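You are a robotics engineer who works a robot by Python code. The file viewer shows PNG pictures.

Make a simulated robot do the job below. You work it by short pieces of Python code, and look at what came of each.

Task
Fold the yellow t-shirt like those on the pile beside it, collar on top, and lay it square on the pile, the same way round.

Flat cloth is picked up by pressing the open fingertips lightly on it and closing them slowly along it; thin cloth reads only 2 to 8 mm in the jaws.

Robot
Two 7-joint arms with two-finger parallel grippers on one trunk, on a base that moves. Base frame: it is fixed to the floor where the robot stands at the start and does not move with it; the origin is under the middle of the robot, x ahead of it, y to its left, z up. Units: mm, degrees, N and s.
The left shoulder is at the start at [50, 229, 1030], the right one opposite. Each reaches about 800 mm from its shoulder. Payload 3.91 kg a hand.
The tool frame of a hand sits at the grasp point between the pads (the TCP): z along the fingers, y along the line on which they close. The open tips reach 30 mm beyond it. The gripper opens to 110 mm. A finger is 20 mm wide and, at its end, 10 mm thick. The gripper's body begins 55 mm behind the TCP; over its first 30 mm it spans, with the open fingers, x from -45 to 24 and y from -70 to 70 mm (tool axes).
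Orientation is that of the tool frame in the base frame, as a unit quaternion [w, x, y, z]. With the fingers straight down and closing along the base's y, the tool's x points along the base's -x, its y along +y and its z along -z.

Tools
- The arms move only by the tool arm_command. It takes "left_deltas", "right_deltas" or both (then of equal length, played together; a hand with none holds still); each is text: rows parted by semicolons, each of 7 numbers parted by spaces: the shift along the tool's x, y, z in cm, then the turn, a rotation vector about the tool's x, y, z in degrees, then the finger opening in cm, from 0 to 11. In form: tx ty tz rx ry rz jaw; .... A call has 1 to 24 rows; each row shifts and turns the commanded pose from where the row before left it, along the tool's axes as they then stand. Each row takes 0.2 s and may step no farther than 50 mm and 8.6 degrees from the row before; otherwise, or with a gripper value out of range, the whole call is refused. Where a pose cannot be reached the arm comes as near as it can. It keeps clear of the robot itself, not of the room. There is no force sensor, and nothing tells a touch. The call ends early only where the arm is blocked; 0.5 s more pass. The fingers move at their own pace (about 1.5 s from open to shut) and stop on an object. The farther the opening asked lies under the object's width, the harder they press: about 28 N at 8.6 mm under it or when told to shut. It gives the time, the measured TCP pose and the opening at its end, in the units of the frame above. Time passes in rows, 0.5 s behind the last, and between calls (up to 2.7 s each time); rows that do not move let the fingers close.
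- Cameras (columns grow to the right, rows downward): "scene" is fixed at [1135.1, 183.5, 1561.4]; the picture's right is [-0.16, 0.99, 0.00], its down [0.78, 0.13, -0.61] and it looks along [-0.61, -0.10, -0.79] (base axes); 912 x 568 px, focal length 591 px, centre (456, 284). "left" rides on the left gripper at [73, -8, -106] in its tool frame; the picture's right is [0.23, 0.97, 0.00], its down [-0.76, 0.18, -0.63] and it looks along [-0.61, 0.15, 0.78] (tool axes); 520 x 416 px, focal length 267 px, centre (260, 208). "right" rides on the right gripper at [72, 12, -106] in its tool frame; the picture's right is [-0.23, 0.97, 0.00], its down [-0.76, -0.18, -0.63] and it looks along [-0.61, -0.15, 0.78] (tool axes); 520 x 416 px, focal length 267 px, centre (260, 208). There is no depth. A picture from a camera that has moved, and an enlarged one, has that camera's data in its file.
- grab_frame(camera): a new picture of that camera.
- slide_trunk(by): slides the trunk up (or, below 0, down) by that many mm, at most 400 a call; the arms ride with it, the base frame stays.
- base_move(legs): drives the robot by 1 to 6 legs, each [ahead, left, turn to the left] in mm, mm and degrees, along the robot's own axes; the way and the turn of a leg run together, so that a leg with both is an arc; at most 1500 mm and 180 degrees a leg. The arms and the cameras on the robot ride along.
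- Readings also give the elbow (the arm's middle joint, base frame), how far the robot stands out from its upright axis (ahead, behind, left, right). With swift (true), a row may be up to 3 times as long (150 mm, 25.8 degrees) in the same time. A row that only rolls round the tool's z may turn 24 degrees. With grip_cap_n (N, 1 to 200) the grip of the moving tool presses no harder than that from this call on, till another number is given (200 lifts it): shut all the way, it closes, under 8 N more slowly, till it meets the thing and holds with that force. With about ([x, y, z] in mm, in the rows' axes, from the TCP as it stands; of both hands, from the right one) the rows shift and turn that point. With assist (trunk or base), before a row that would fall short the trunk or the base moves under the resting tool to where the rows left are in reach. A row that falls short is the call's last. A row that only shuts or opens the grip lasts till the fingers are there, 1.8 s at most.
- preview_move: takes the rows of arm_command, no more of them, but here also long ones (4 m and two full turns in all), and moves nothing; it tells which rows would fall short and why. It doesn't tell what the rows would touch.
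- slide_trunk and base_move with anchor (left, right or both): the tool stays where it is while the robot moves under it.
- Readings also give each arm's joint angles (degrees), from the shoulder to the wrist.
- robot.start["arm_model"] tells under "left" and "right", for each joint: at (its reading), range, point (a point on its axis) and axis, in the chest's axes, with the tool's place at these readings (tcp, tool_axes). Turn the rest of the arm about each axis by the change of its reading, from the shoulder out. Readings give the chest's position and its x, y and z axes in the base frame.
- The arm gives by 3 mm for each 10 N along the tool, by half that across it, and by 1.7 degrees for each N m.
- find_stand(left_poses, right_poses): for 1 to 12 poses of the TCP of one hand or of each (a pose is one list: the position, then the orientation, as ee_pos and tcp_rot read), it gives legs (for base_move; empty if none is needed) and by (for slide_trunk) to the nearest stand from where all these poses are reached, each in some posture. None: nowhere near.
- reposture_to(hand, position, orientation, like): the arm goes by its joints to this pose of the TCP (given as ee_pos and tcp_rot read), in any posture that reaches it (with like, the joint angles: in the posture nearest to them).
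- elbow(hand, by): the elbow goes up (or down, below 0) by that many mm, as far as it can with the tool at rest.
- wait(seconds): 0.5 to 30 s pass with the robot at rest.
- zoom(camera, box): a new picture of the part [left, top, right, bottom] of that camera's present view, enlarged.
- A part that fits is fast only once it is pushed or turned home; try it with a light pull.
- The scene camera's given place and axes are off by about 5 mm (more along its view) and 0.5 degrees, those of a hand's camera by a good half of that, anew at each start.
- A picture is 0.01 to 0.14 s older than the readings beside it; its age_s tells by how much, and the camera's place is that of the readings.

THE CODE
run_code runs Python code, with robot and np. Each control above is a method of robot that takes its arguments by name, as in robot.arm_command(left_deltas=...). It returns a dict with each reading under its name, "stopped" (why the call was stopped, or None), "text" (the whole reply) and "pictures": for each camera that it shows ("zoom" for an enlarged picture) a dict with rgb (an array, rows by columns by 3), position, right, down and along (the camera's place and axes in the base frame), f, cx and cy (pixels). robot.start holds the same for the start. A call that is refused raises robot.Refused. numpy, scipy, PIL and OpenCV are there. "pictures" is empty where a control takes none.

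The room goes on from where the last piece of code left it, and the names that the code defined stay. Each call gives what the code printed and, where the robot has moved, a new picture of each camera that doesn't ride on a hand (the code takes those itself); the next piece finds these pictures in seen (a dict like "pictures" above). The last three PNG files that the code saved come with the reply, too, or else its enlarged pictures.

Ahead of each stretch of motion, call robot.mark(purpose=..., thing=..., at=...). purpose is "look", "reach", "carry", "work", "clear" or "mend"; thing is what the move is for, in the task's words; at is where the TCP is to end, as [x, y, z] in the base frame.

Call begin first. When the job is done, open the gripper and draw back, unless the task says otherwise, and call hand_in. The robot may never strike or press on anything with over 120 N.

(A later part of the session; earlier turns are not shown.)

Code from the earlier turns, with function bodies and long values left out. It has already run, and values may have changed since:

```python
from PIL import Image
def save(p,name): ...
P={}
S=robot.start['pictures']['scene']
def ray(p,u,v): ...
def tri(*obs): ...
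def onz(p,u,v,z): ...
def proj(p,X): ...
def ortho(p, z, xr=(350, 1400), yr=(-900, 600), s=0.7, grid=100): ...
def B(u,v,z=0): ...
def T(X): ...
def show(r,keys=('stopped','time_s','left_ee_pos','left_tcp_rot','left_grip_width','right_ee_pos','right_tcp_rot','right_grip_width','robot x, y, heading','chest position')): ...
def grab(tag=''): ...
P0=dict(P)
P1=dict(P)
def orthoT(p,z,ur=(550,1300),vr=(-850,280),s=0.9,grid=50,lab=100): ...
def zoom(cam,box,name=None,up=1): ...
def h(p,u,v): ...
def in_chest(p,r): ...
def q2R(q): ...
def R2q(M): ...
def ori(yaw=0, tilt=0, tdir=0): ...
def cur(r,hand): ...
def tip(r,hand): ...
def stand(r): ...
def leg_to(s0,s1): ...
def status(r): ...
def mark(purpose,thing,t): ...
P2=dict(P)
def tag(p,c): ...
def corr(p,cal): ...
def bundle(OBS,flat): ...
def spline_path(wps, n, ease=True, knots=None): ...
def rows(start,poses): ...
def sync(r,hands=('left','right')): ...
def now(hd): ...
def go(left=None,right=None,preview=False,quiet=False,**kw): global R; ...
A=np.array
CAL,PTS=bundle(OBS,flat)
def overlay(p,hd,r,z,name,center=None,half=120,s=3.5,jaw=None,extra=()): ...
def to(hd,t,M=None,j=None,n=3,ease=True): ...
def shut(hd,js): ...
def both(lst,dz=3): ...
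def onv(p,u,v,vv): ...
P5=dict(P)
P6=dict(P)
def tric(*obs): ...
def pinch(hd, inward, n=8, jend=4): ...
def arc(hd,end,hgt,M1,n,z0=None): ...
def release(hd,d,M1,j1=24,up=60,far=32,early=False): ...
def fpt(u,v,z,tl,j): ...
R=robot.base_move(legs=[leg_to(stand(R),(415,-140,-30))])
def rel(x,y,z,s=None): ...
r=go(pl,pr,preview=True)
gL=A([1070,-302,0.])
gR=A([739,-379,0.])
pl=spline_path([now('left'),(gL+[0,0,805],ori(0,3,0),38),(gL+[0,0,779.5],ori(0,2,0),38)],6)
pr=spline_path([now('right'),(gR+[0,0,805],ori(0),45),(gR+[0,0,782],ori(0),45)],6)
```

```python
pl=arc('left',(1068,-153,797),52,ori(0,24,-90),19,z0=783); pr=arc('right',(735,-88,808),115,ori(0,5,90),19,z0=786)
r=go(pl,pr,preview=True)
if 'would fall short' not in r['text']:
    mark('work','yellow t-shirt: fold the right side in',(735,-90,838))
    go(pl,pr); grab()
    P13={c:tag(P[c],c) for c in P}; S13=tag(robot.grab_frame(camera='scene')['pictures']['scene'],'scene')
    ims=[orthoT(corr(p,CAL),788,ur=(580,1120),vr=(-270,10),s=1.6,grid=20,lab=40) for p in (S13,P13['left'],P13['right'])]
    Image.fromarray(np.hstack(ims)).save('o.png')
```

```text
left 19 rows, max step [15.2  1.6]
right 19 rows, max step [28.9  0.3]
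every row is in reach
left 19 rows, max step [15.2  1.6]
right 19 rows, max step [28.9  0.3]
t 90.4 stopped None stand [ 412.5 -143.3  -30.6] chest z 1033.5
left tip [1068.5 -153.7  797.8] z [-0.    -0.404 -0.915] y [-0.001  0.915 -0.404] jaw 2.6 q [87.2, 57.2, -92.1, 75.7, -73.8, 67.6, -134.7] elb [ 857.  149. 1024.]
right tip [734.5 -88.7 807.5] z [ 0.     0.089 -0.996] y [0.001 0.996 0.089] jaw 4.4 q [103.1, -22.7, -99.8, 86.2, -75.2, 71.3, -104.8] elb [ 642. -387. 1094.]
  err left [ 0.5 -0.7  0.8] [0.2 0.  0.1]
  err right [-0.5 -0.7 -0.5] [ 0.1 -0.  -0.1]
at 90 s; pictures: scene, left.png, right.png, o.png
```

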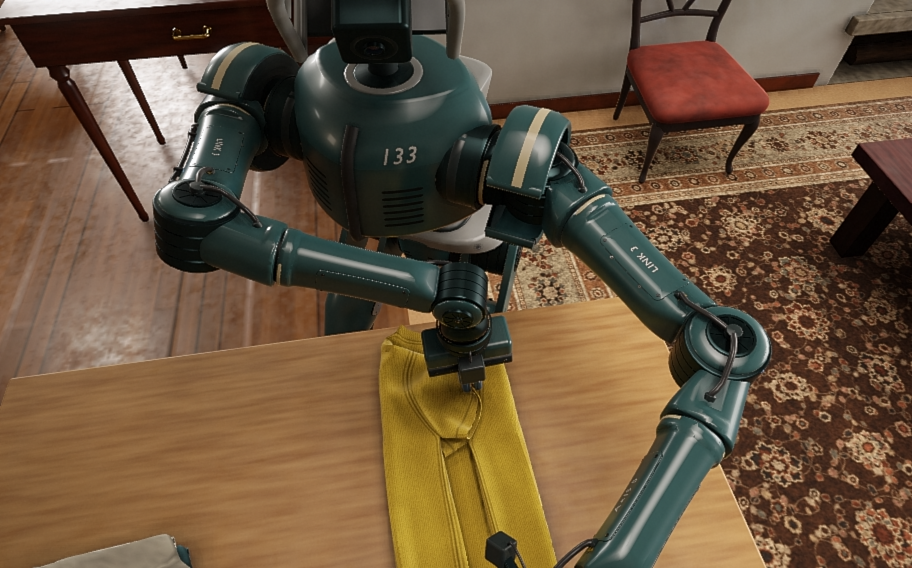

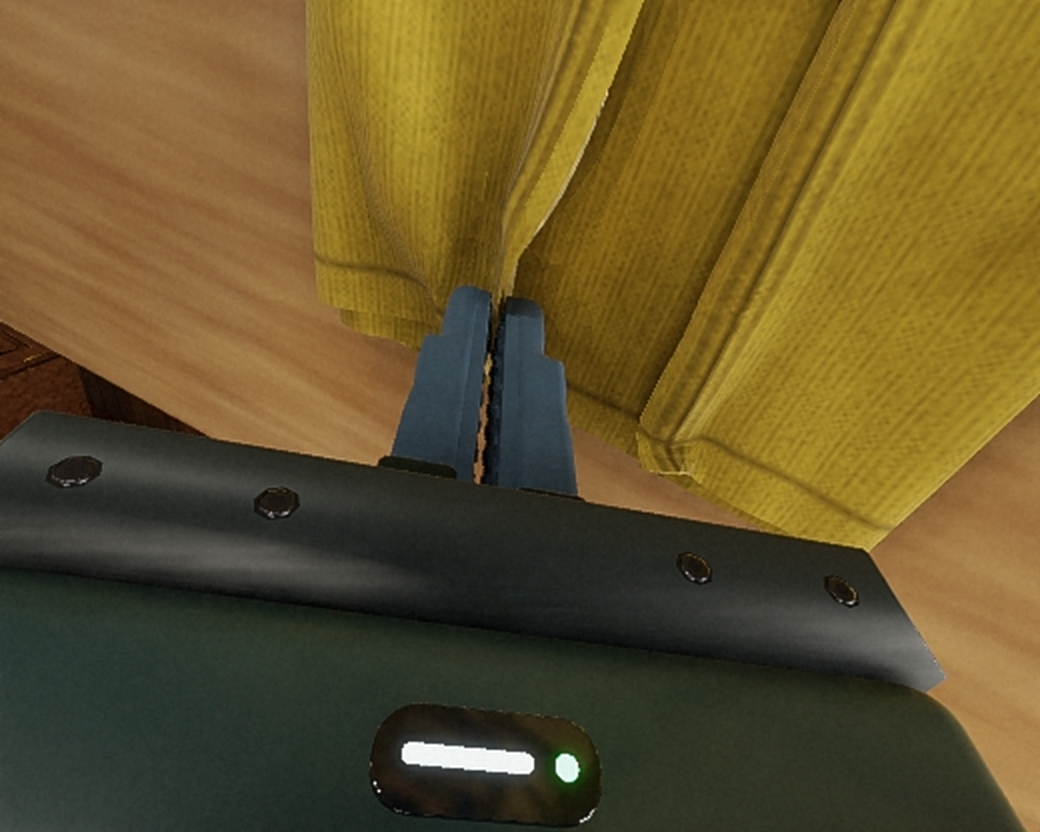

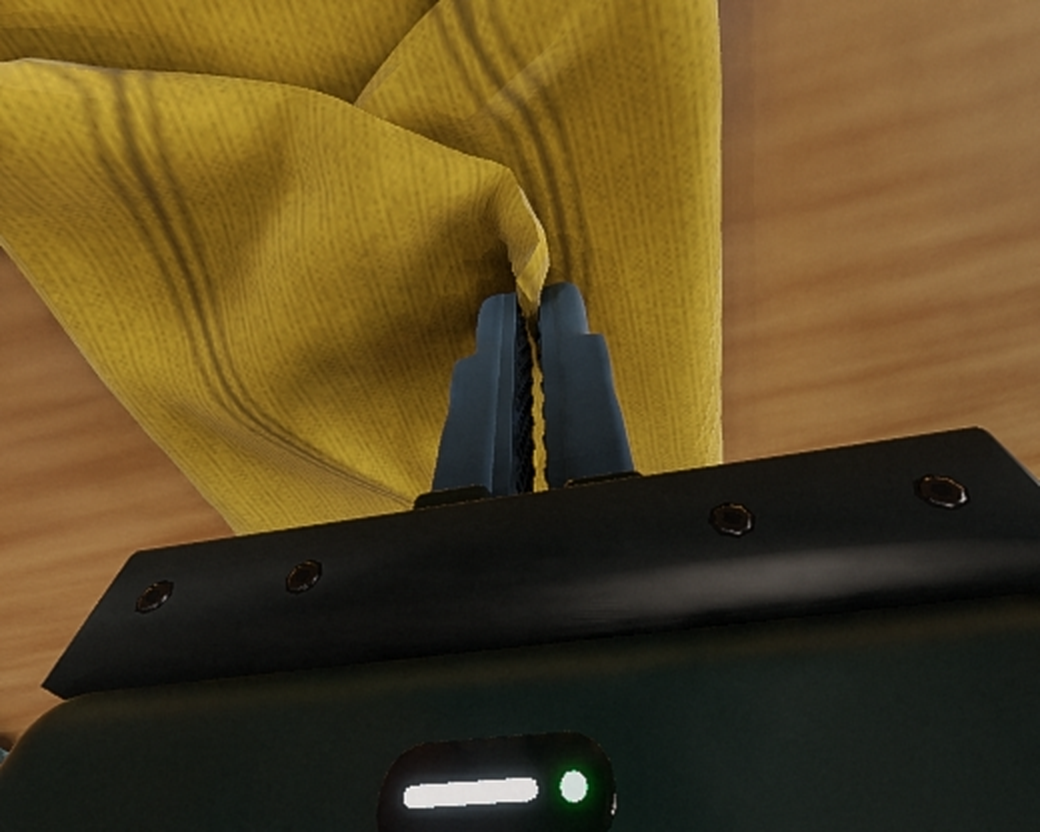

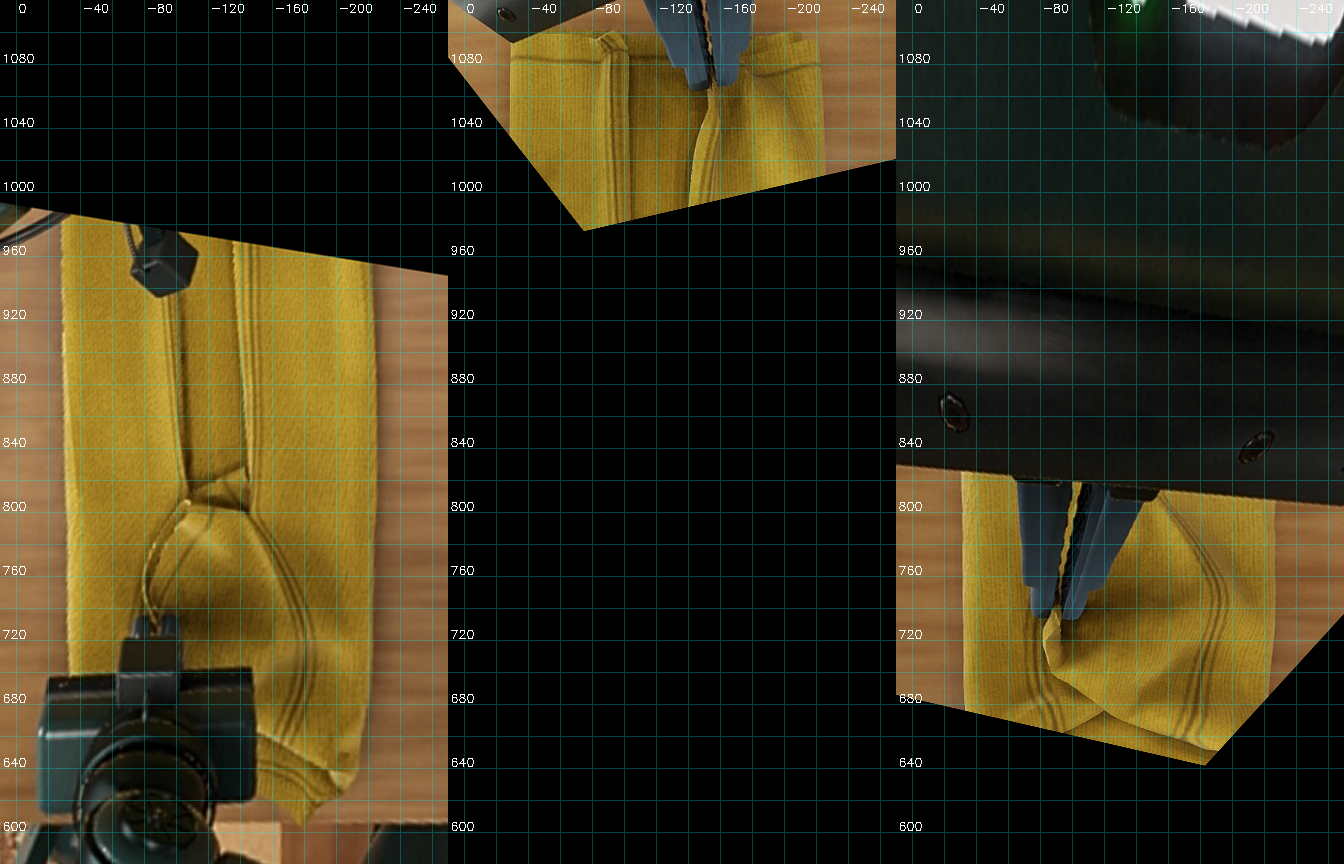

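```python
pl=release('left',[0,1,0],ori(0,10,-90),up=80,far=22); pr=release('right',[0,1,0],ori(0,14,90),up=70,far=26,early=True)
r=go(pl,pr,preview=True)
if 'would fall short' not in r['text']:
    mark('clear','yellow t-shirt',(735,-69,907))
    go(pl,pr); grab()
    P14={c:tag(P[c],c) for c in P}; S14=tag(robot.grab_frame(camera='scene')['pictures']['scene'],'scene')
    ims=[orthoT(corr(p,CAL),788,ur=(580,1120),vr=(-270,10),s=1.6,grid=20,lab=40) for p in (S14,P14['left'],P14['right'])]
    Image.fromarray(np.hstack(ims)).save('o.png')
```

```text
left 10 rows, max step [23.   3.7]
right 10 rows, max step [17.8  1.4]
every row is in reach
left 10 rows, max step [23.   3.7]
right 10 rows, max step [17.8  1.4]
t 92.9 stopped None stand [ 412.5 -143.3  -30.6] chest z 1031.0
left tip [1068.  -131.4  877.9] z [-0.002 -0.173 -0.985] y [ 0.     0.985 -0.173] jaw 34.1 q [100.9, 52.4, -95.6, 72.7, -78.2, 87.1, -129.0] elb [ 863.  126. 1068.]
right tip [735.  -62.5 878.4] z [ 0.003  0.239 -0.971] y [0.001 0.971 0.239] jaw 33.5 q [106.9, -19.9, -90.6, 86.1, -70.0, 71.5, -106.1] elb [ 636. -398. 1113.]
  err left [-0.  -0.4  0.9] [ 0.   0.1 -0. ]
  err right [-0.  -0.5  0.4] [-0.2 -0.1 -0.1]
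at 93 s; pictures: scene, left.png, right.png, o.png
```

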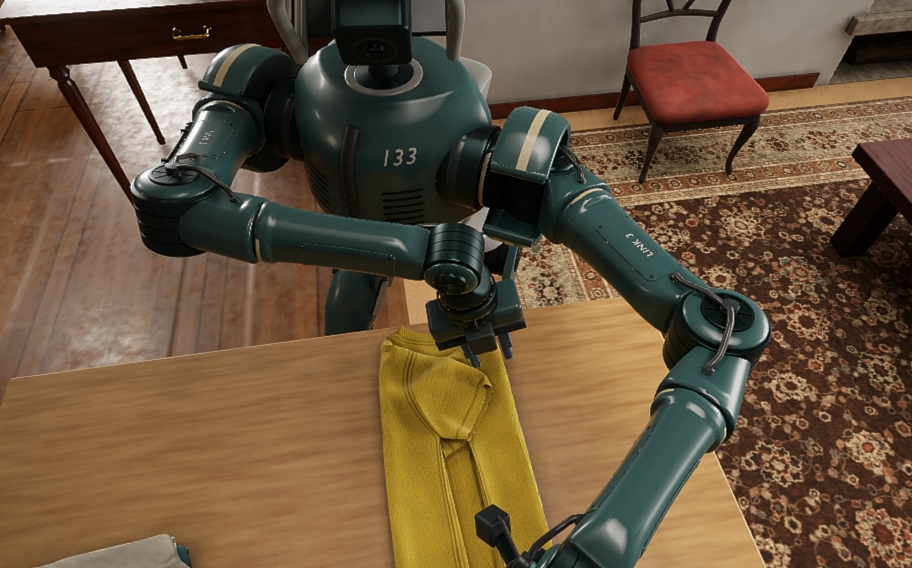

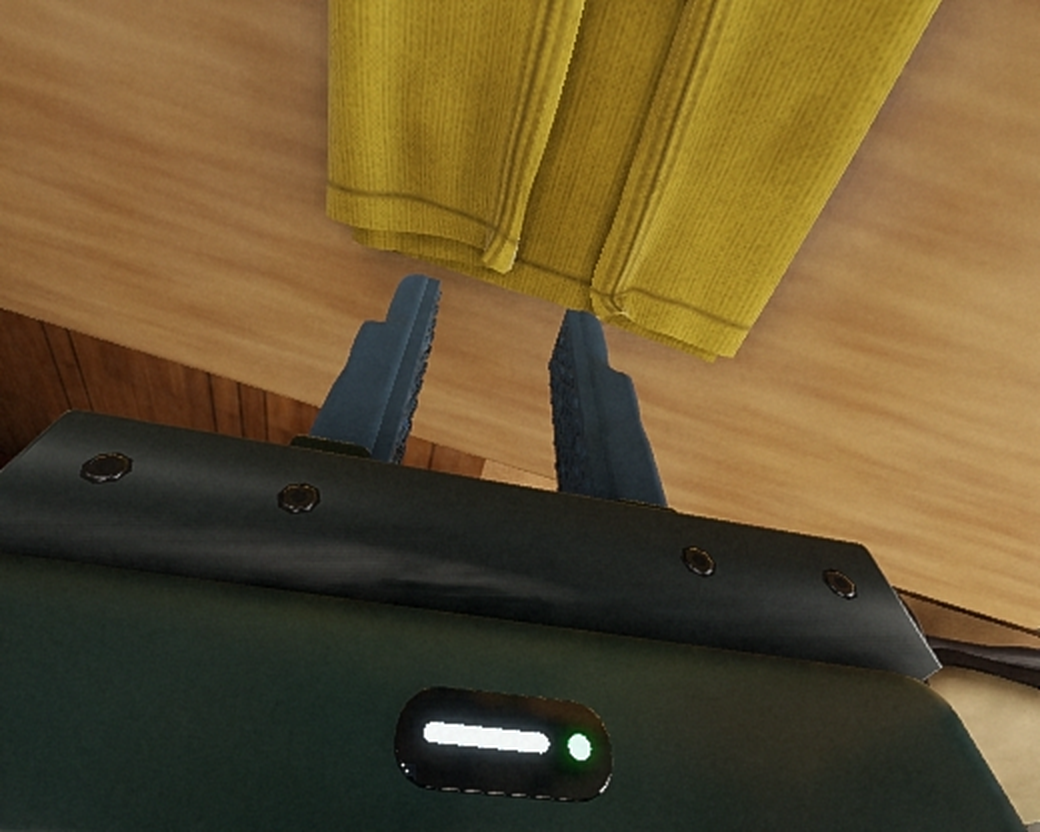

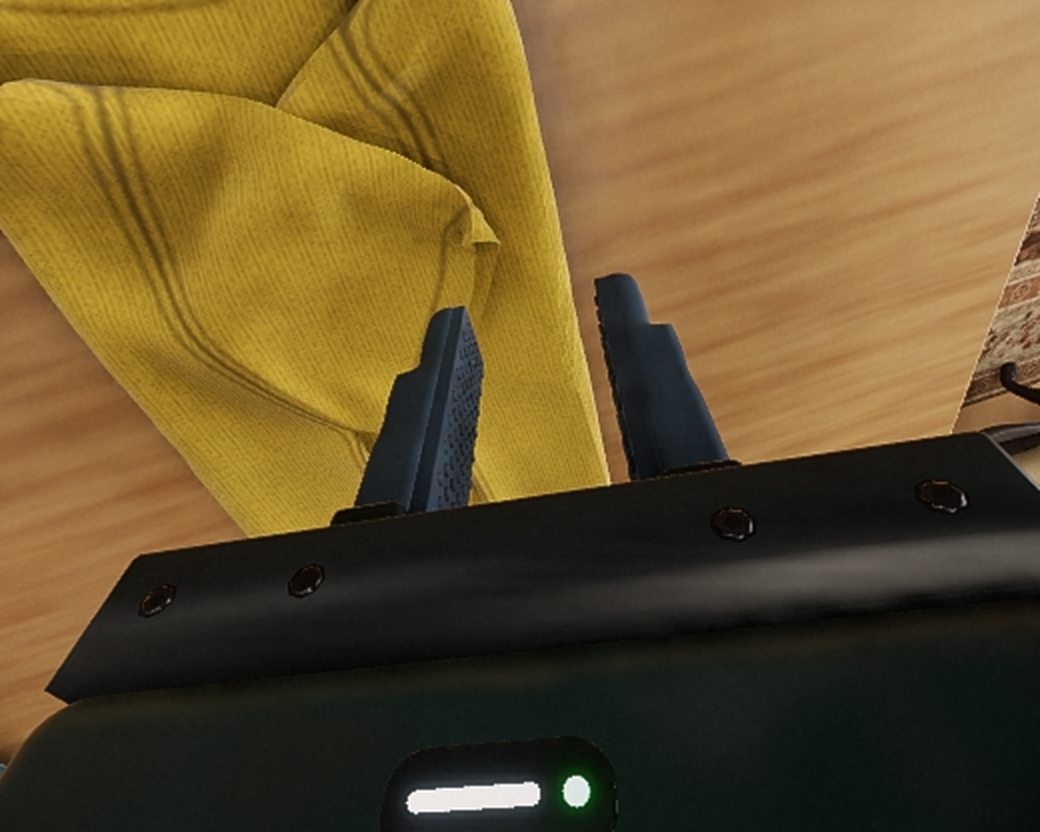

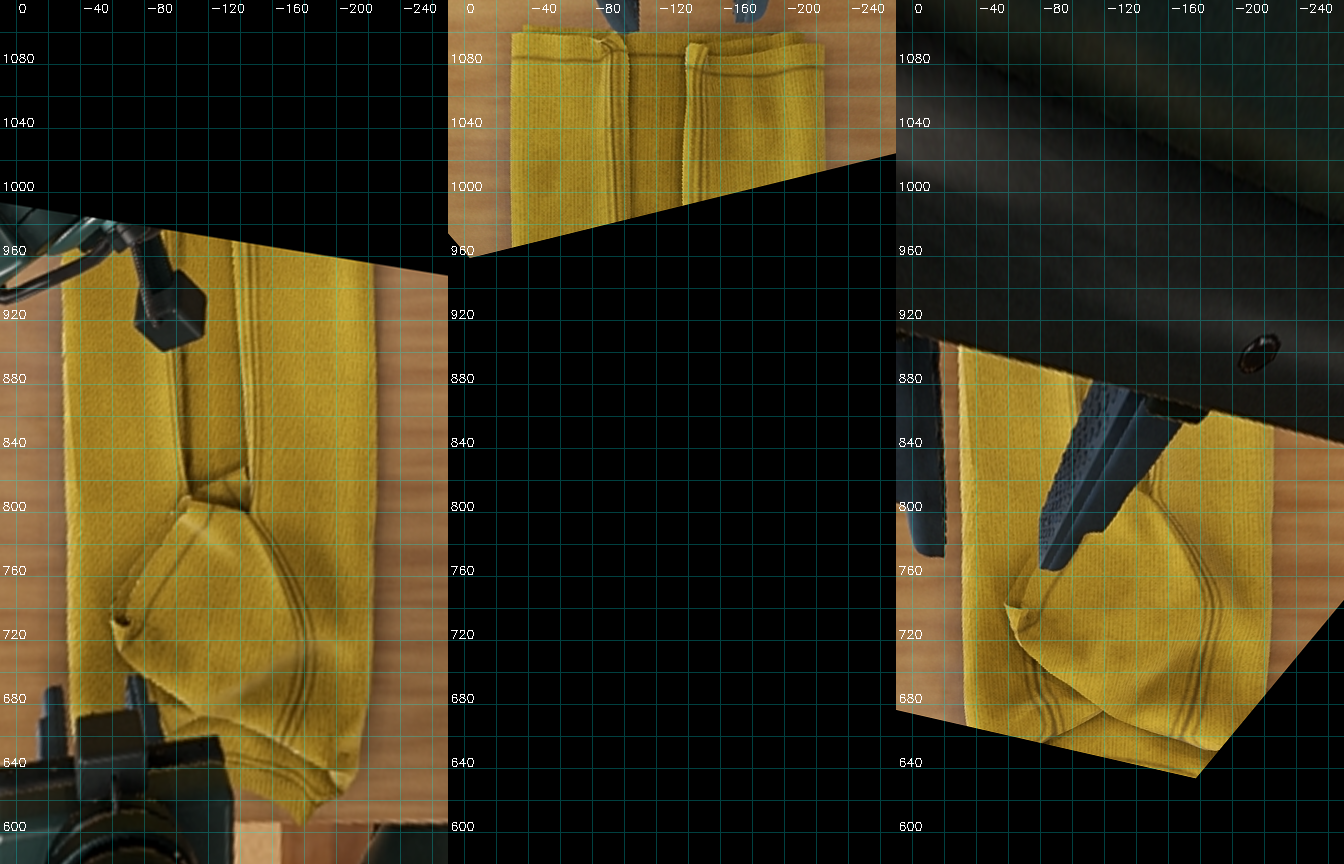

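```python
ims=[orthoT(corr(p,CAL),0,ur=(-700,2300),vr=(-2600,100),s=.2,grid=250,lab=500) for p in (S,P0['right'],tag(P1['right'],'right'),P2['right'],P6['right'],P5['right'])]
Image.fromarray(np.vstack([np.hstack(ims[:3]),np.hstack(ims[3:])])).save('o.png')
```

```text
at 93 s; pictures: o.png
```

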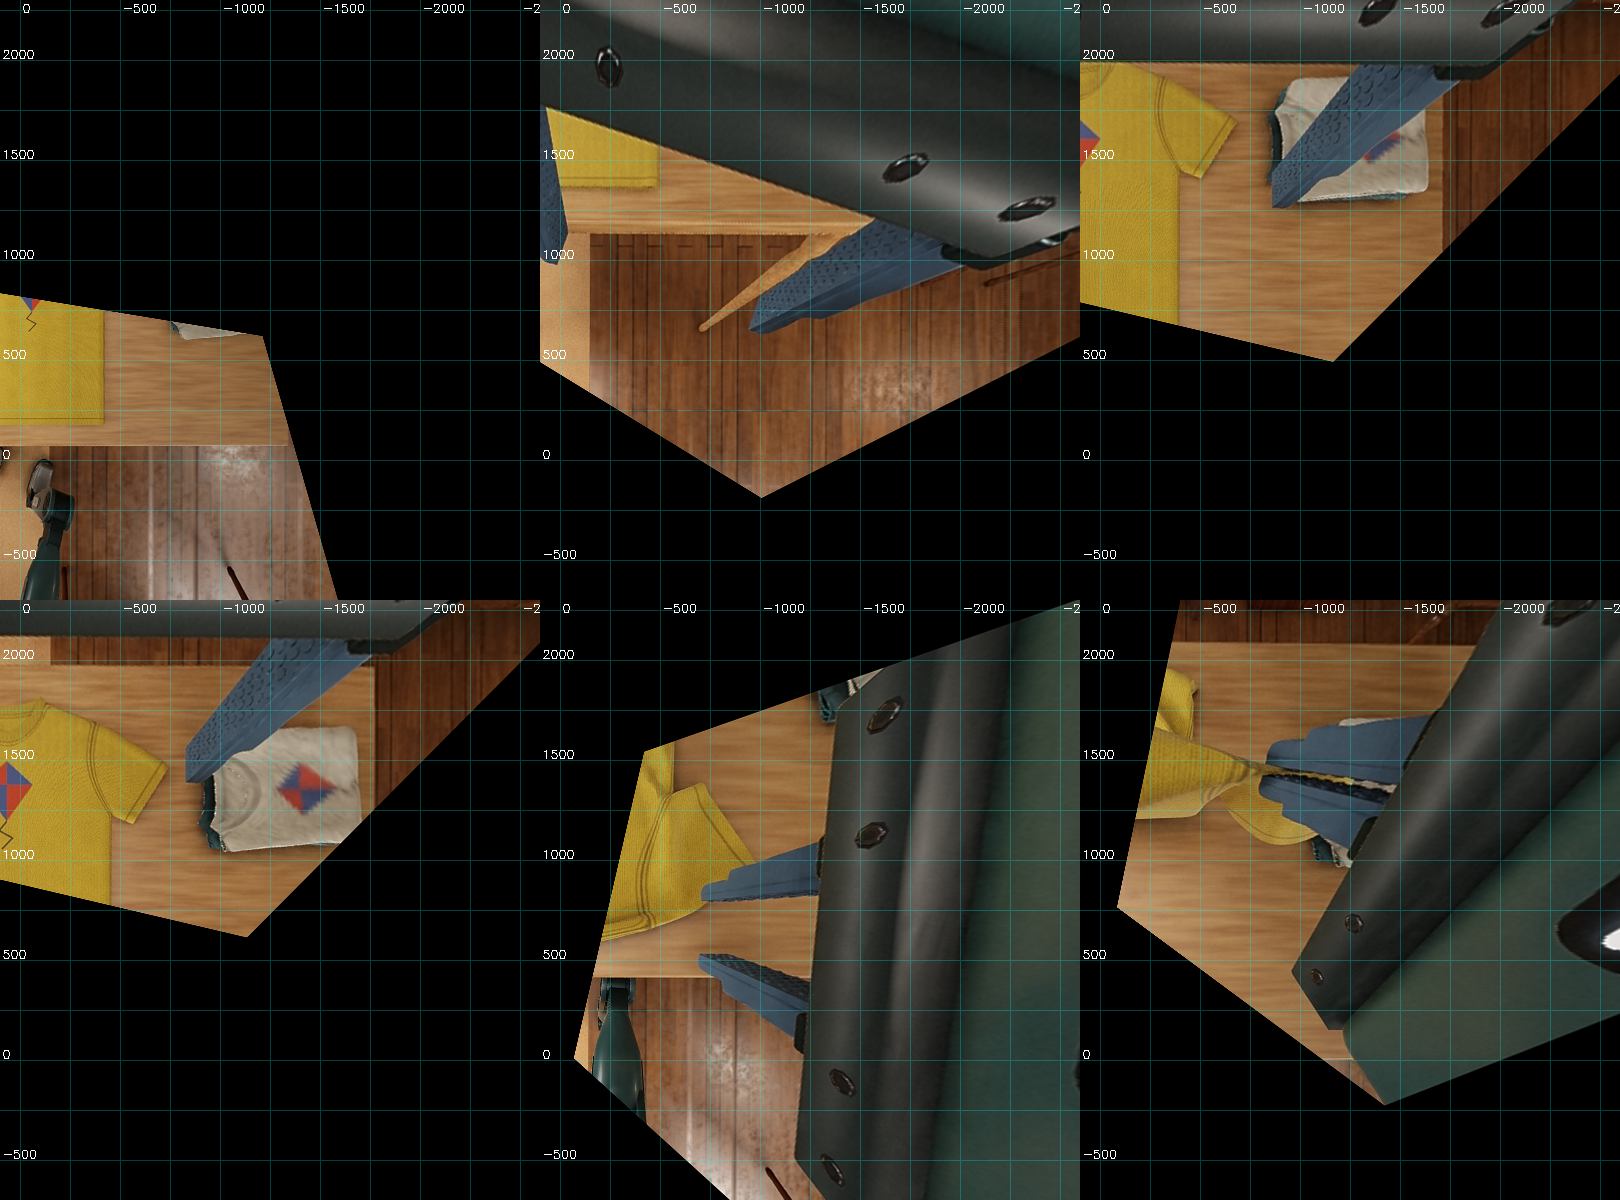

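```python
# hand camera extent from the earlier enlarged scene picture (hands at known poses)
f3=591*912/460; Zc3=dict(position=S['position'],right=S['right'],down=S['down'],along=S['along'],f=f3,cx=(456-220)*912/460,cy=284-(474-284)*912/460,cam='scene')
q=corr(Zc3,CAL)
for hd,tp,M,yy,pxs in (('left',A([913.9,50.2,984.5]),ori(90,33.3,0),-8,[(650,90),(692,52),(730,80),(715,120),(690,30)]),('right',A([913.3,-294,988.8]),ori(-90,33.2,0),12,[(328,135),(290,103),(248,145),(288,180),(285,95)])):
    o_=tp-30*M[:,2]; out=[]
    for px in pxs:
        o,d=ray(q,*px); o=M.T@(T(o)-o_); d=M.T@T(d); out.append((o+d*(yy-o[1])/d[1]).round(0).tolist())
    print(hd,out)
mark('reach','yellow t-shirt hem',(1075,-55,870))
R=robot.base_move(legs=[leg_to(stand(R),(468,-126,0))]); status(R); sync(R)
```

```text
left [[98.0, -8.0, -58.0], [76.0, -8.0, -75.0], [58.0, -8.0, -57.0], [66.0, -8.0, -36.0], [77.0, -8.0, -87.0]]
right [[90.0, 12.0, -58.0], [75.0, 12.0, -78.0], [54.0, 12.0, -59.0], [69.0, 12.0, -38.0], [74.0, 12.0, -82.0]]
t 94.9 stopped None stand [ 465.  -125.     0.7] chest z 1031.1
left tip [1019.4  226.3  877.9] z [ 0.089 -0.15  -0.985] y [-0.515  0.839 -0.175] jaw 34.1 q [100.8, 52.4, -95.6, 72.7, -78.2, 87.0, -129.1] elb [ 710.  339. 1068.]
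right tip [699.  111.5 878.2] z [-0.123  0.204 -0.971] y [-0.508  0.828  0.238] jaw 33.5 q [106.8, -19.9, -90.7, 86.1, -70.0, 71.5, -106.1] elb [ 791. -227. 1113.]
at 95 s; pictures: scene
```

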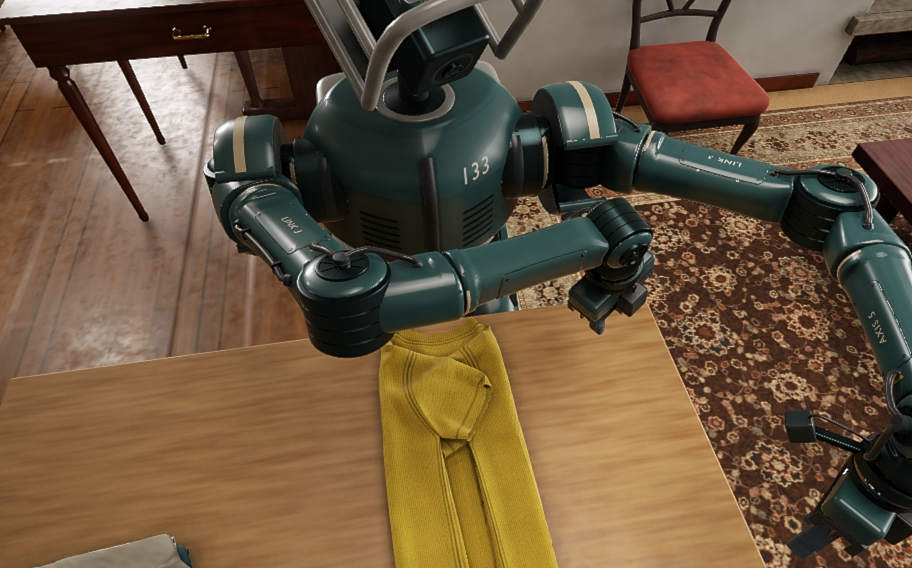

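```python
OL=lambda t=15: ori(90,t,-90); OR=lambda t=15: ori(-90,t,90)
gL=A([1090,-57,0.]); gR=A([1086,-197,0.])
pl=spline_path([now('left'),(A([1050,110,878]),ori(55,12,-80),40),(gL+[0,0,835],OL(),44)],20,knots=[0,.55,1])
pr=spline_path([now('right'),(A([860,-140,885]),ori(-25,14,100),40),(gR+[0,0,835],OR(),44)],20,knots=[0,.48,1])
def camgap(pl,pr): 
    c=lambda p,y:p[0]+p[1]@A([75,y,-136])
    return min(np.linalg.norm(c(a,-8)-c(b,12)) for a,b in zip(pl,pr)),min(np.linalg.norm((a[0]-220*a[1][:,2]-b[0]+220*b[1][:,2])) for a,b in zip(pl,pr))
print(camgap(pl,pr))
r=go(pl,pr,preview=True)
```

```text
(np.float64(65.50990632452539), np.float64(253.91188879274026))
left 20 rows, max step [24.9  4.4]
right 20 rows, max step [41.6  6.9]
every row is in reach
at 95 s; pictures: scene
```

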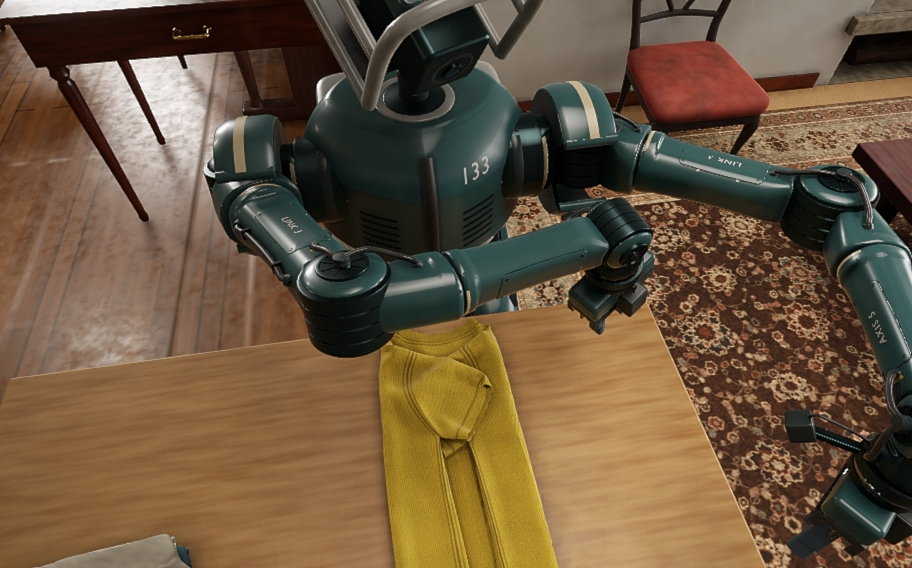

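```python
go(pl,pr); grab(); P15={c:tag(P[c],c) for c in P}
a=overlay(corr(P15['left'],CAL),'left',R,787,None,half=90);b=overlay(corr(P15['right'],CAL),'right',R,787,None,half=90)
Image.fromarray(np.hstack([a,b])).save('o.png')
```

```text
left 20 rows, max step [24.9  4.4]
right 20 rows, max step [41.6  6.9]
t 99.6 stopped None stand [ 465.1 -124.8    0.8] chest z 1031.2
left tip [1089.7  -56.6  835.1] z [-0.001 -0.257 -0.966] y [-1.    -0.001  0.001] jaw 43.2 q [93.4, 8.9, -95.0, 40.7, -71.6, 82.0, -60.1] elb [ 822.  136. 1048.]
right tip [1086.4 -197.3  834.7] z [-0.001  0.259 -0.966] y [ 1.     0.001 -0.   ] jaw 43.7 q [97.6, 13.2, -105.3, 47.1, -62.5, 77.4, -58.7] elb [ 826. -402. 1067.]
  err left [-0.3  0.4  0.1] [0.1 0.  0. ]
  err right [ 0.4 -0.3 -0.3] [-0.   0.   0.1]
at 100 s; pictures: scene, left.png, right.png, o.png
```

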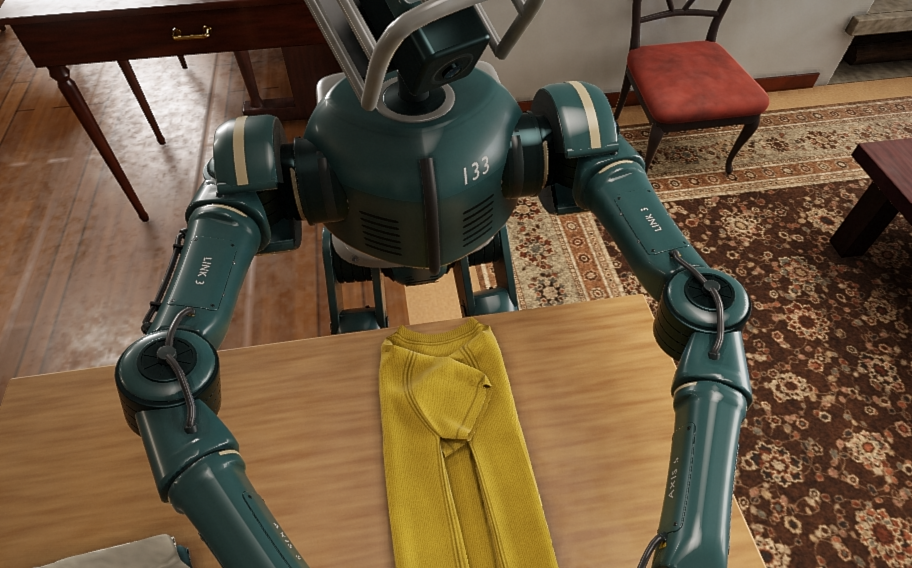

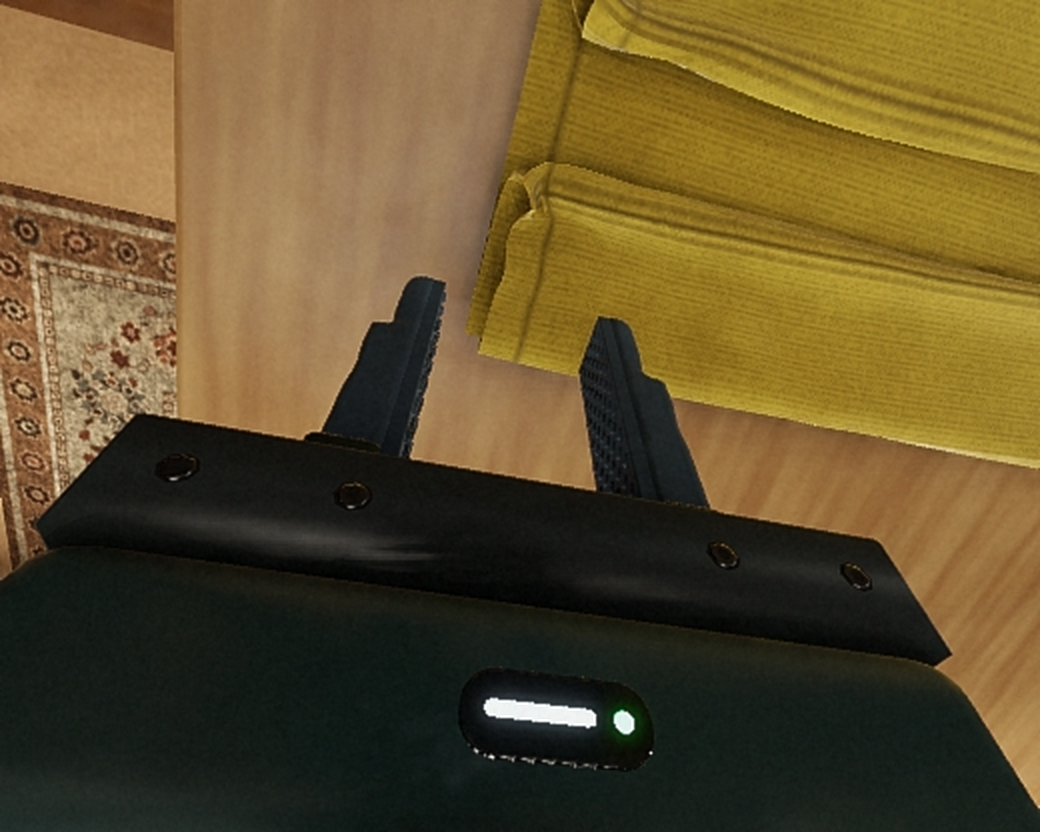

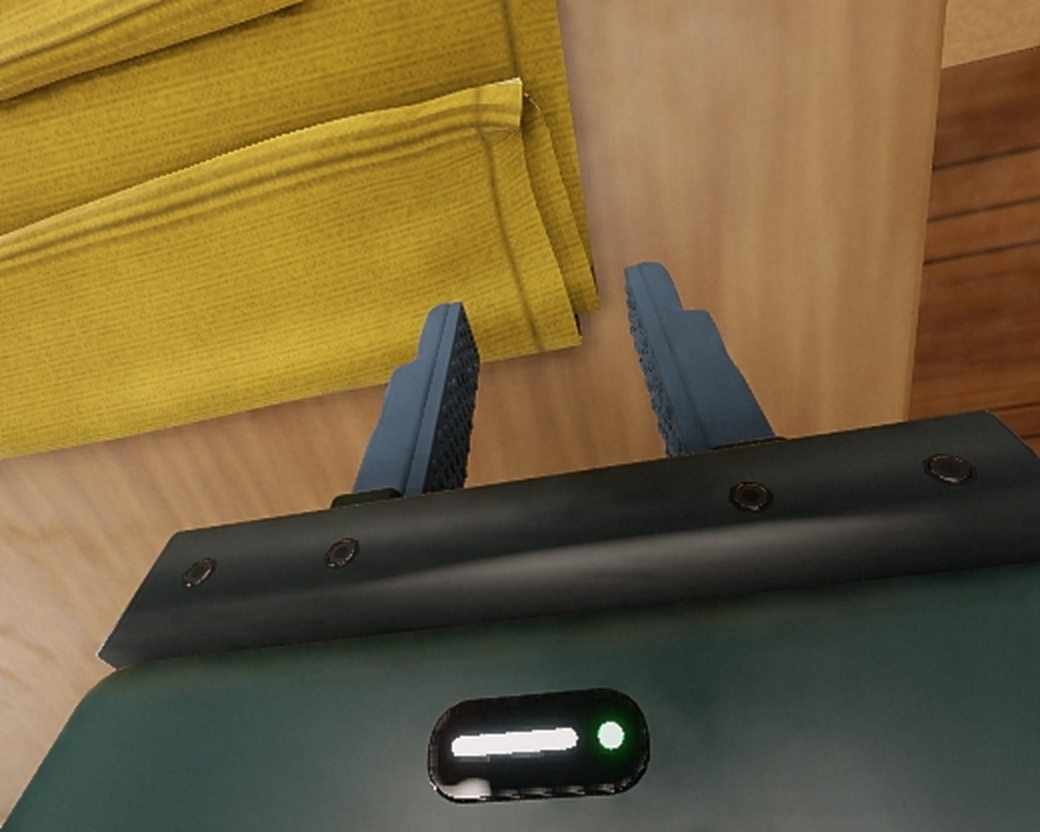

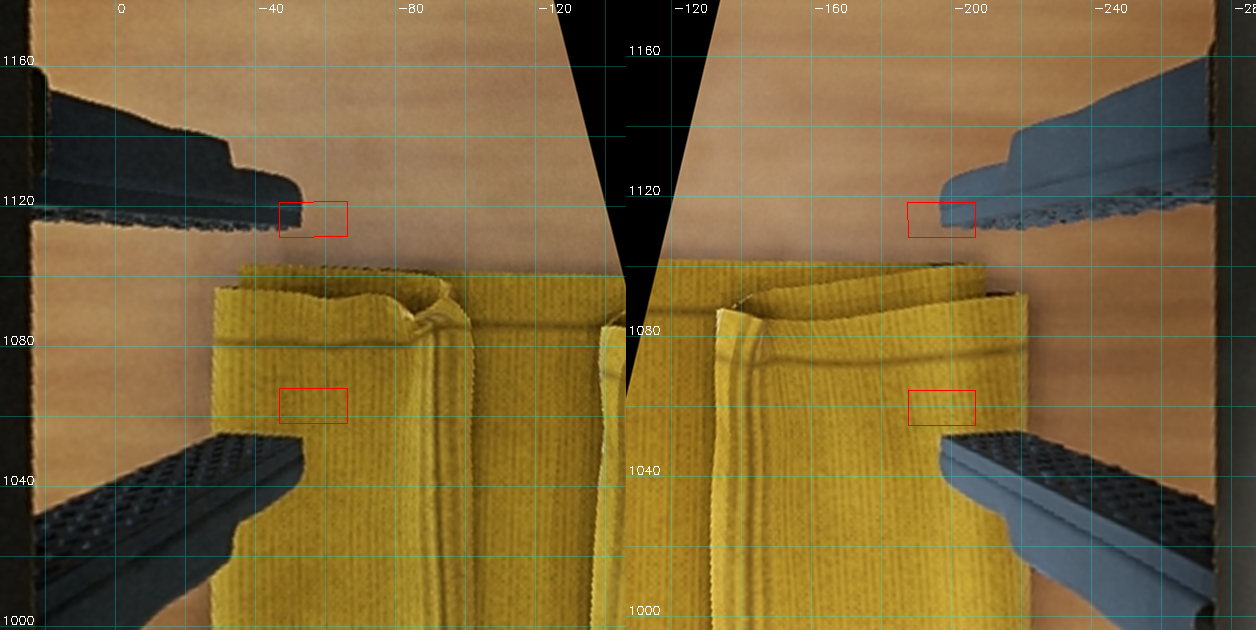

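```python
gL=A([1088,-54,0.]); gR=A([1087,-196,0.])
pl=spline_path([now('left'),(gL+[0,0,782],OL(),44)],6); pr=spline_path([now('right'),(gR+[0,0,785],OR(),44)],6)
mark('reach','yellow t-shirt hem',gL+[0,8,812])
go(pl,pr)
eL=tip(R,'left')[2]-782; eR=tip(R,'right')[2]-785
if 1.2<eL<5.5 and 1.2<eR<5.5:
    go(pinch('left',[-1,0,0],n=5,jend=6),pinch('right',[-1,0,0],n=5,jend=6))
grab()
```

```text
left 6 rows, max step [11.7  0. ]
right 6 rows, max step [11.  0.]
t 101.3 stopped None stand [ 465.1 -124.8    0.8] chest z 1030.6
left tip [1087.7  -53.4  785.8] z [ 0.002 -0.26  -0.966] y [-1.    -0.001 -0.002] jaw 42.9 q [88.8, 9.6, -95.9, 41.5, -73.0, 77.4, -61.1] elb [ 821.  140. 1022.]
right tip [1086.9 -195.6  788.8] z [-0.002  0.26  -0.966] y [ 1.     0.001 -0.002] jaw 43.9 q [94.0, 12.1, -108.3, 45.7, -61.5, 72.7, -60.5] elb [ 828. -396. 1046.]
  err left [-0.3  0.6  3.8] [-0.1 -0.1  0.1]
  err right [-0.1  0.4  3.8] [0.1 0.1 0.1]
left 6 rows, max step [3.8 0. ]
right 6 rows, max step [3.8 0. ]
t 107.7 stopped None stand [ 465.1 -124.8    0.8] chest z 1036.1
left tip [1069.1  -53.1  785.5] z [ 0.005 -0.265 -0.964] y [-1.    -0.002 -0.005] jaw 6.5 q [89.1, 14.5, -97.0, 52.1, -73.7, 74.6, -55.8] elb [ 817.  166. 1028.]
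right tip [1068.9 -195.2  789.4] z [ 0.002  0.265 -0.964] y [ 1.    -0.001  0.002] jaw 6.5 q [95.0, 16.4, -109.0, 55.4, -62.9, 69.2, -55.9] elb [ 823. -419. 1056.]
  err left [0.1 0.9 3.5] [-0.4 -0.3  0.1]
  err right [0.9 0.8 4.4] [ 0.4 -0.1 -0. ]
at 108 s; pictures: scene, left.png, right.png
```

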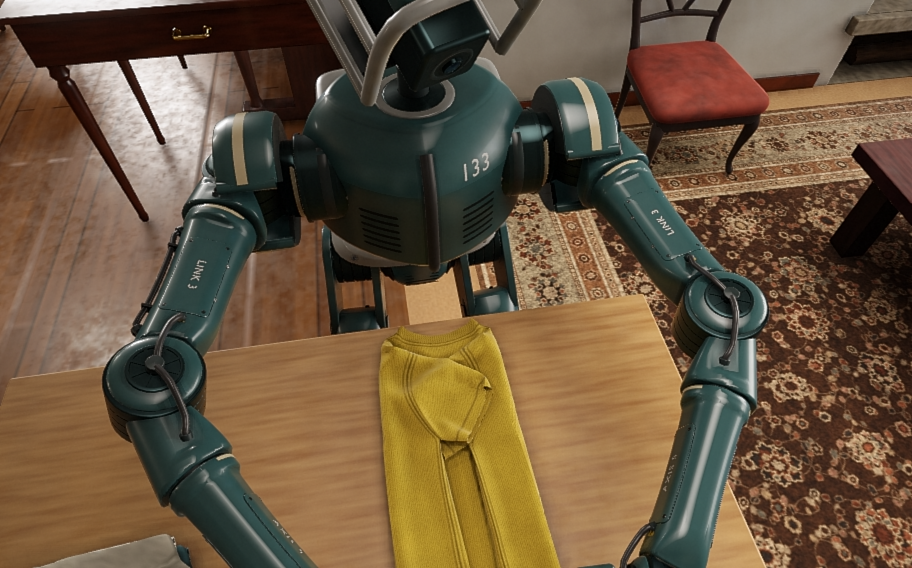

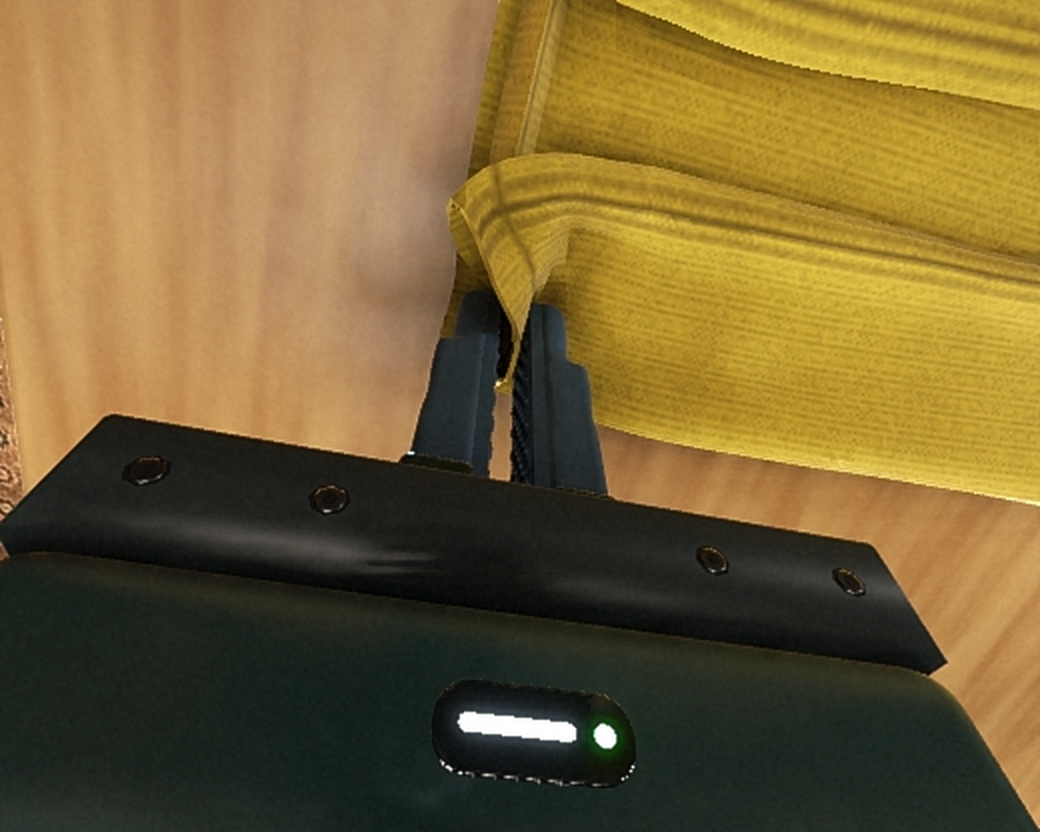

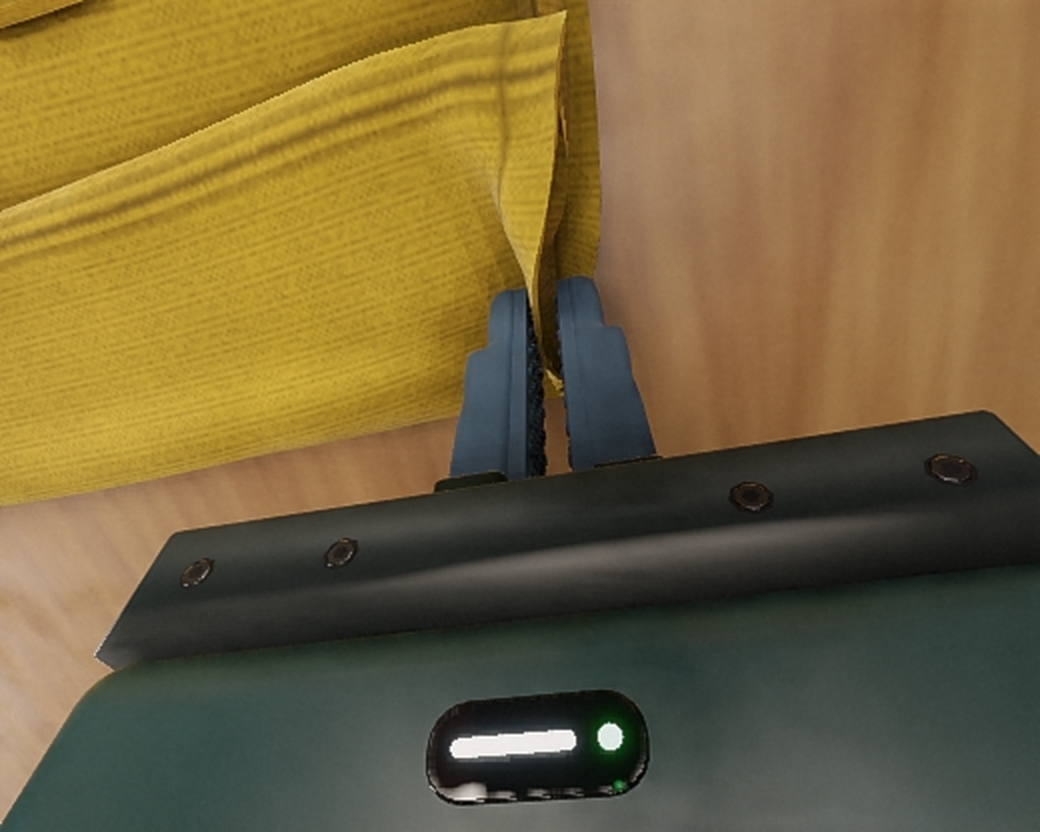

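```python
def hf(hd,angs,uc,ru,hz,v1,zb):
    t0,M,j=now(hd); out=[]
    for a in angs:
        a_=np.radians(a); out.append((A([uc+ru*np.cos(a_),v1,zb+hz*np.sin(a_)+12*a/180]),M,j))
    return out
s=np.arange(1,13)/12; angs=80*(s*.5+.5*(1-np.cos(np.pi*s))/2)
pl=hf('left',angs,866,203,168,-54,786); pr=hf('right',angs,866,202,168,-196,789)
r=go(pl,pr,preview=True)
if 'would fall short' not in r['text']:
    mark('work','yellow t-shirt: fold it in half',(662,-46,828))
    go(pl,pr); grab()
```

```text
left 12 rows, max step [28.  0.]
right 12 rows, max step [27.9  0. ]
every row is in reach
left 12 rows, max step [28.  0.]
right 12 rows, max step [27.9  0. ]
t 110.6 stopped None stand [ 465.1 -124.8    0.8] chest z 1036.6
left tip [900.7 -53.2 956.7] z [-0.004 -0.259 -0.966] y [-1.    -0.002  0.004] jaw 3.4 q [109.4, 34.5, -90.5, 100.1, -66.0, 83.8, -24.1] elb [ 762.  266. 1125.]
right tip [ 900.8 -195.7  959.6] z [-0.003  0.262 -0.965] y [ 1.     0.003 -0.002] jaw 5.7 q [120.3, 35.4, -103.9, 101.5, -58.3, 76.1, -27.0] elb [ 753. -515. 1166.]
  err left [-0.5  0.8 -0.1] [-0.   0.2  0.1]
  err right [-0.3  0.3 -0.1] [0.2 0.1 0.2]
at 111 s; pictures: scene, left.png, right.png
```

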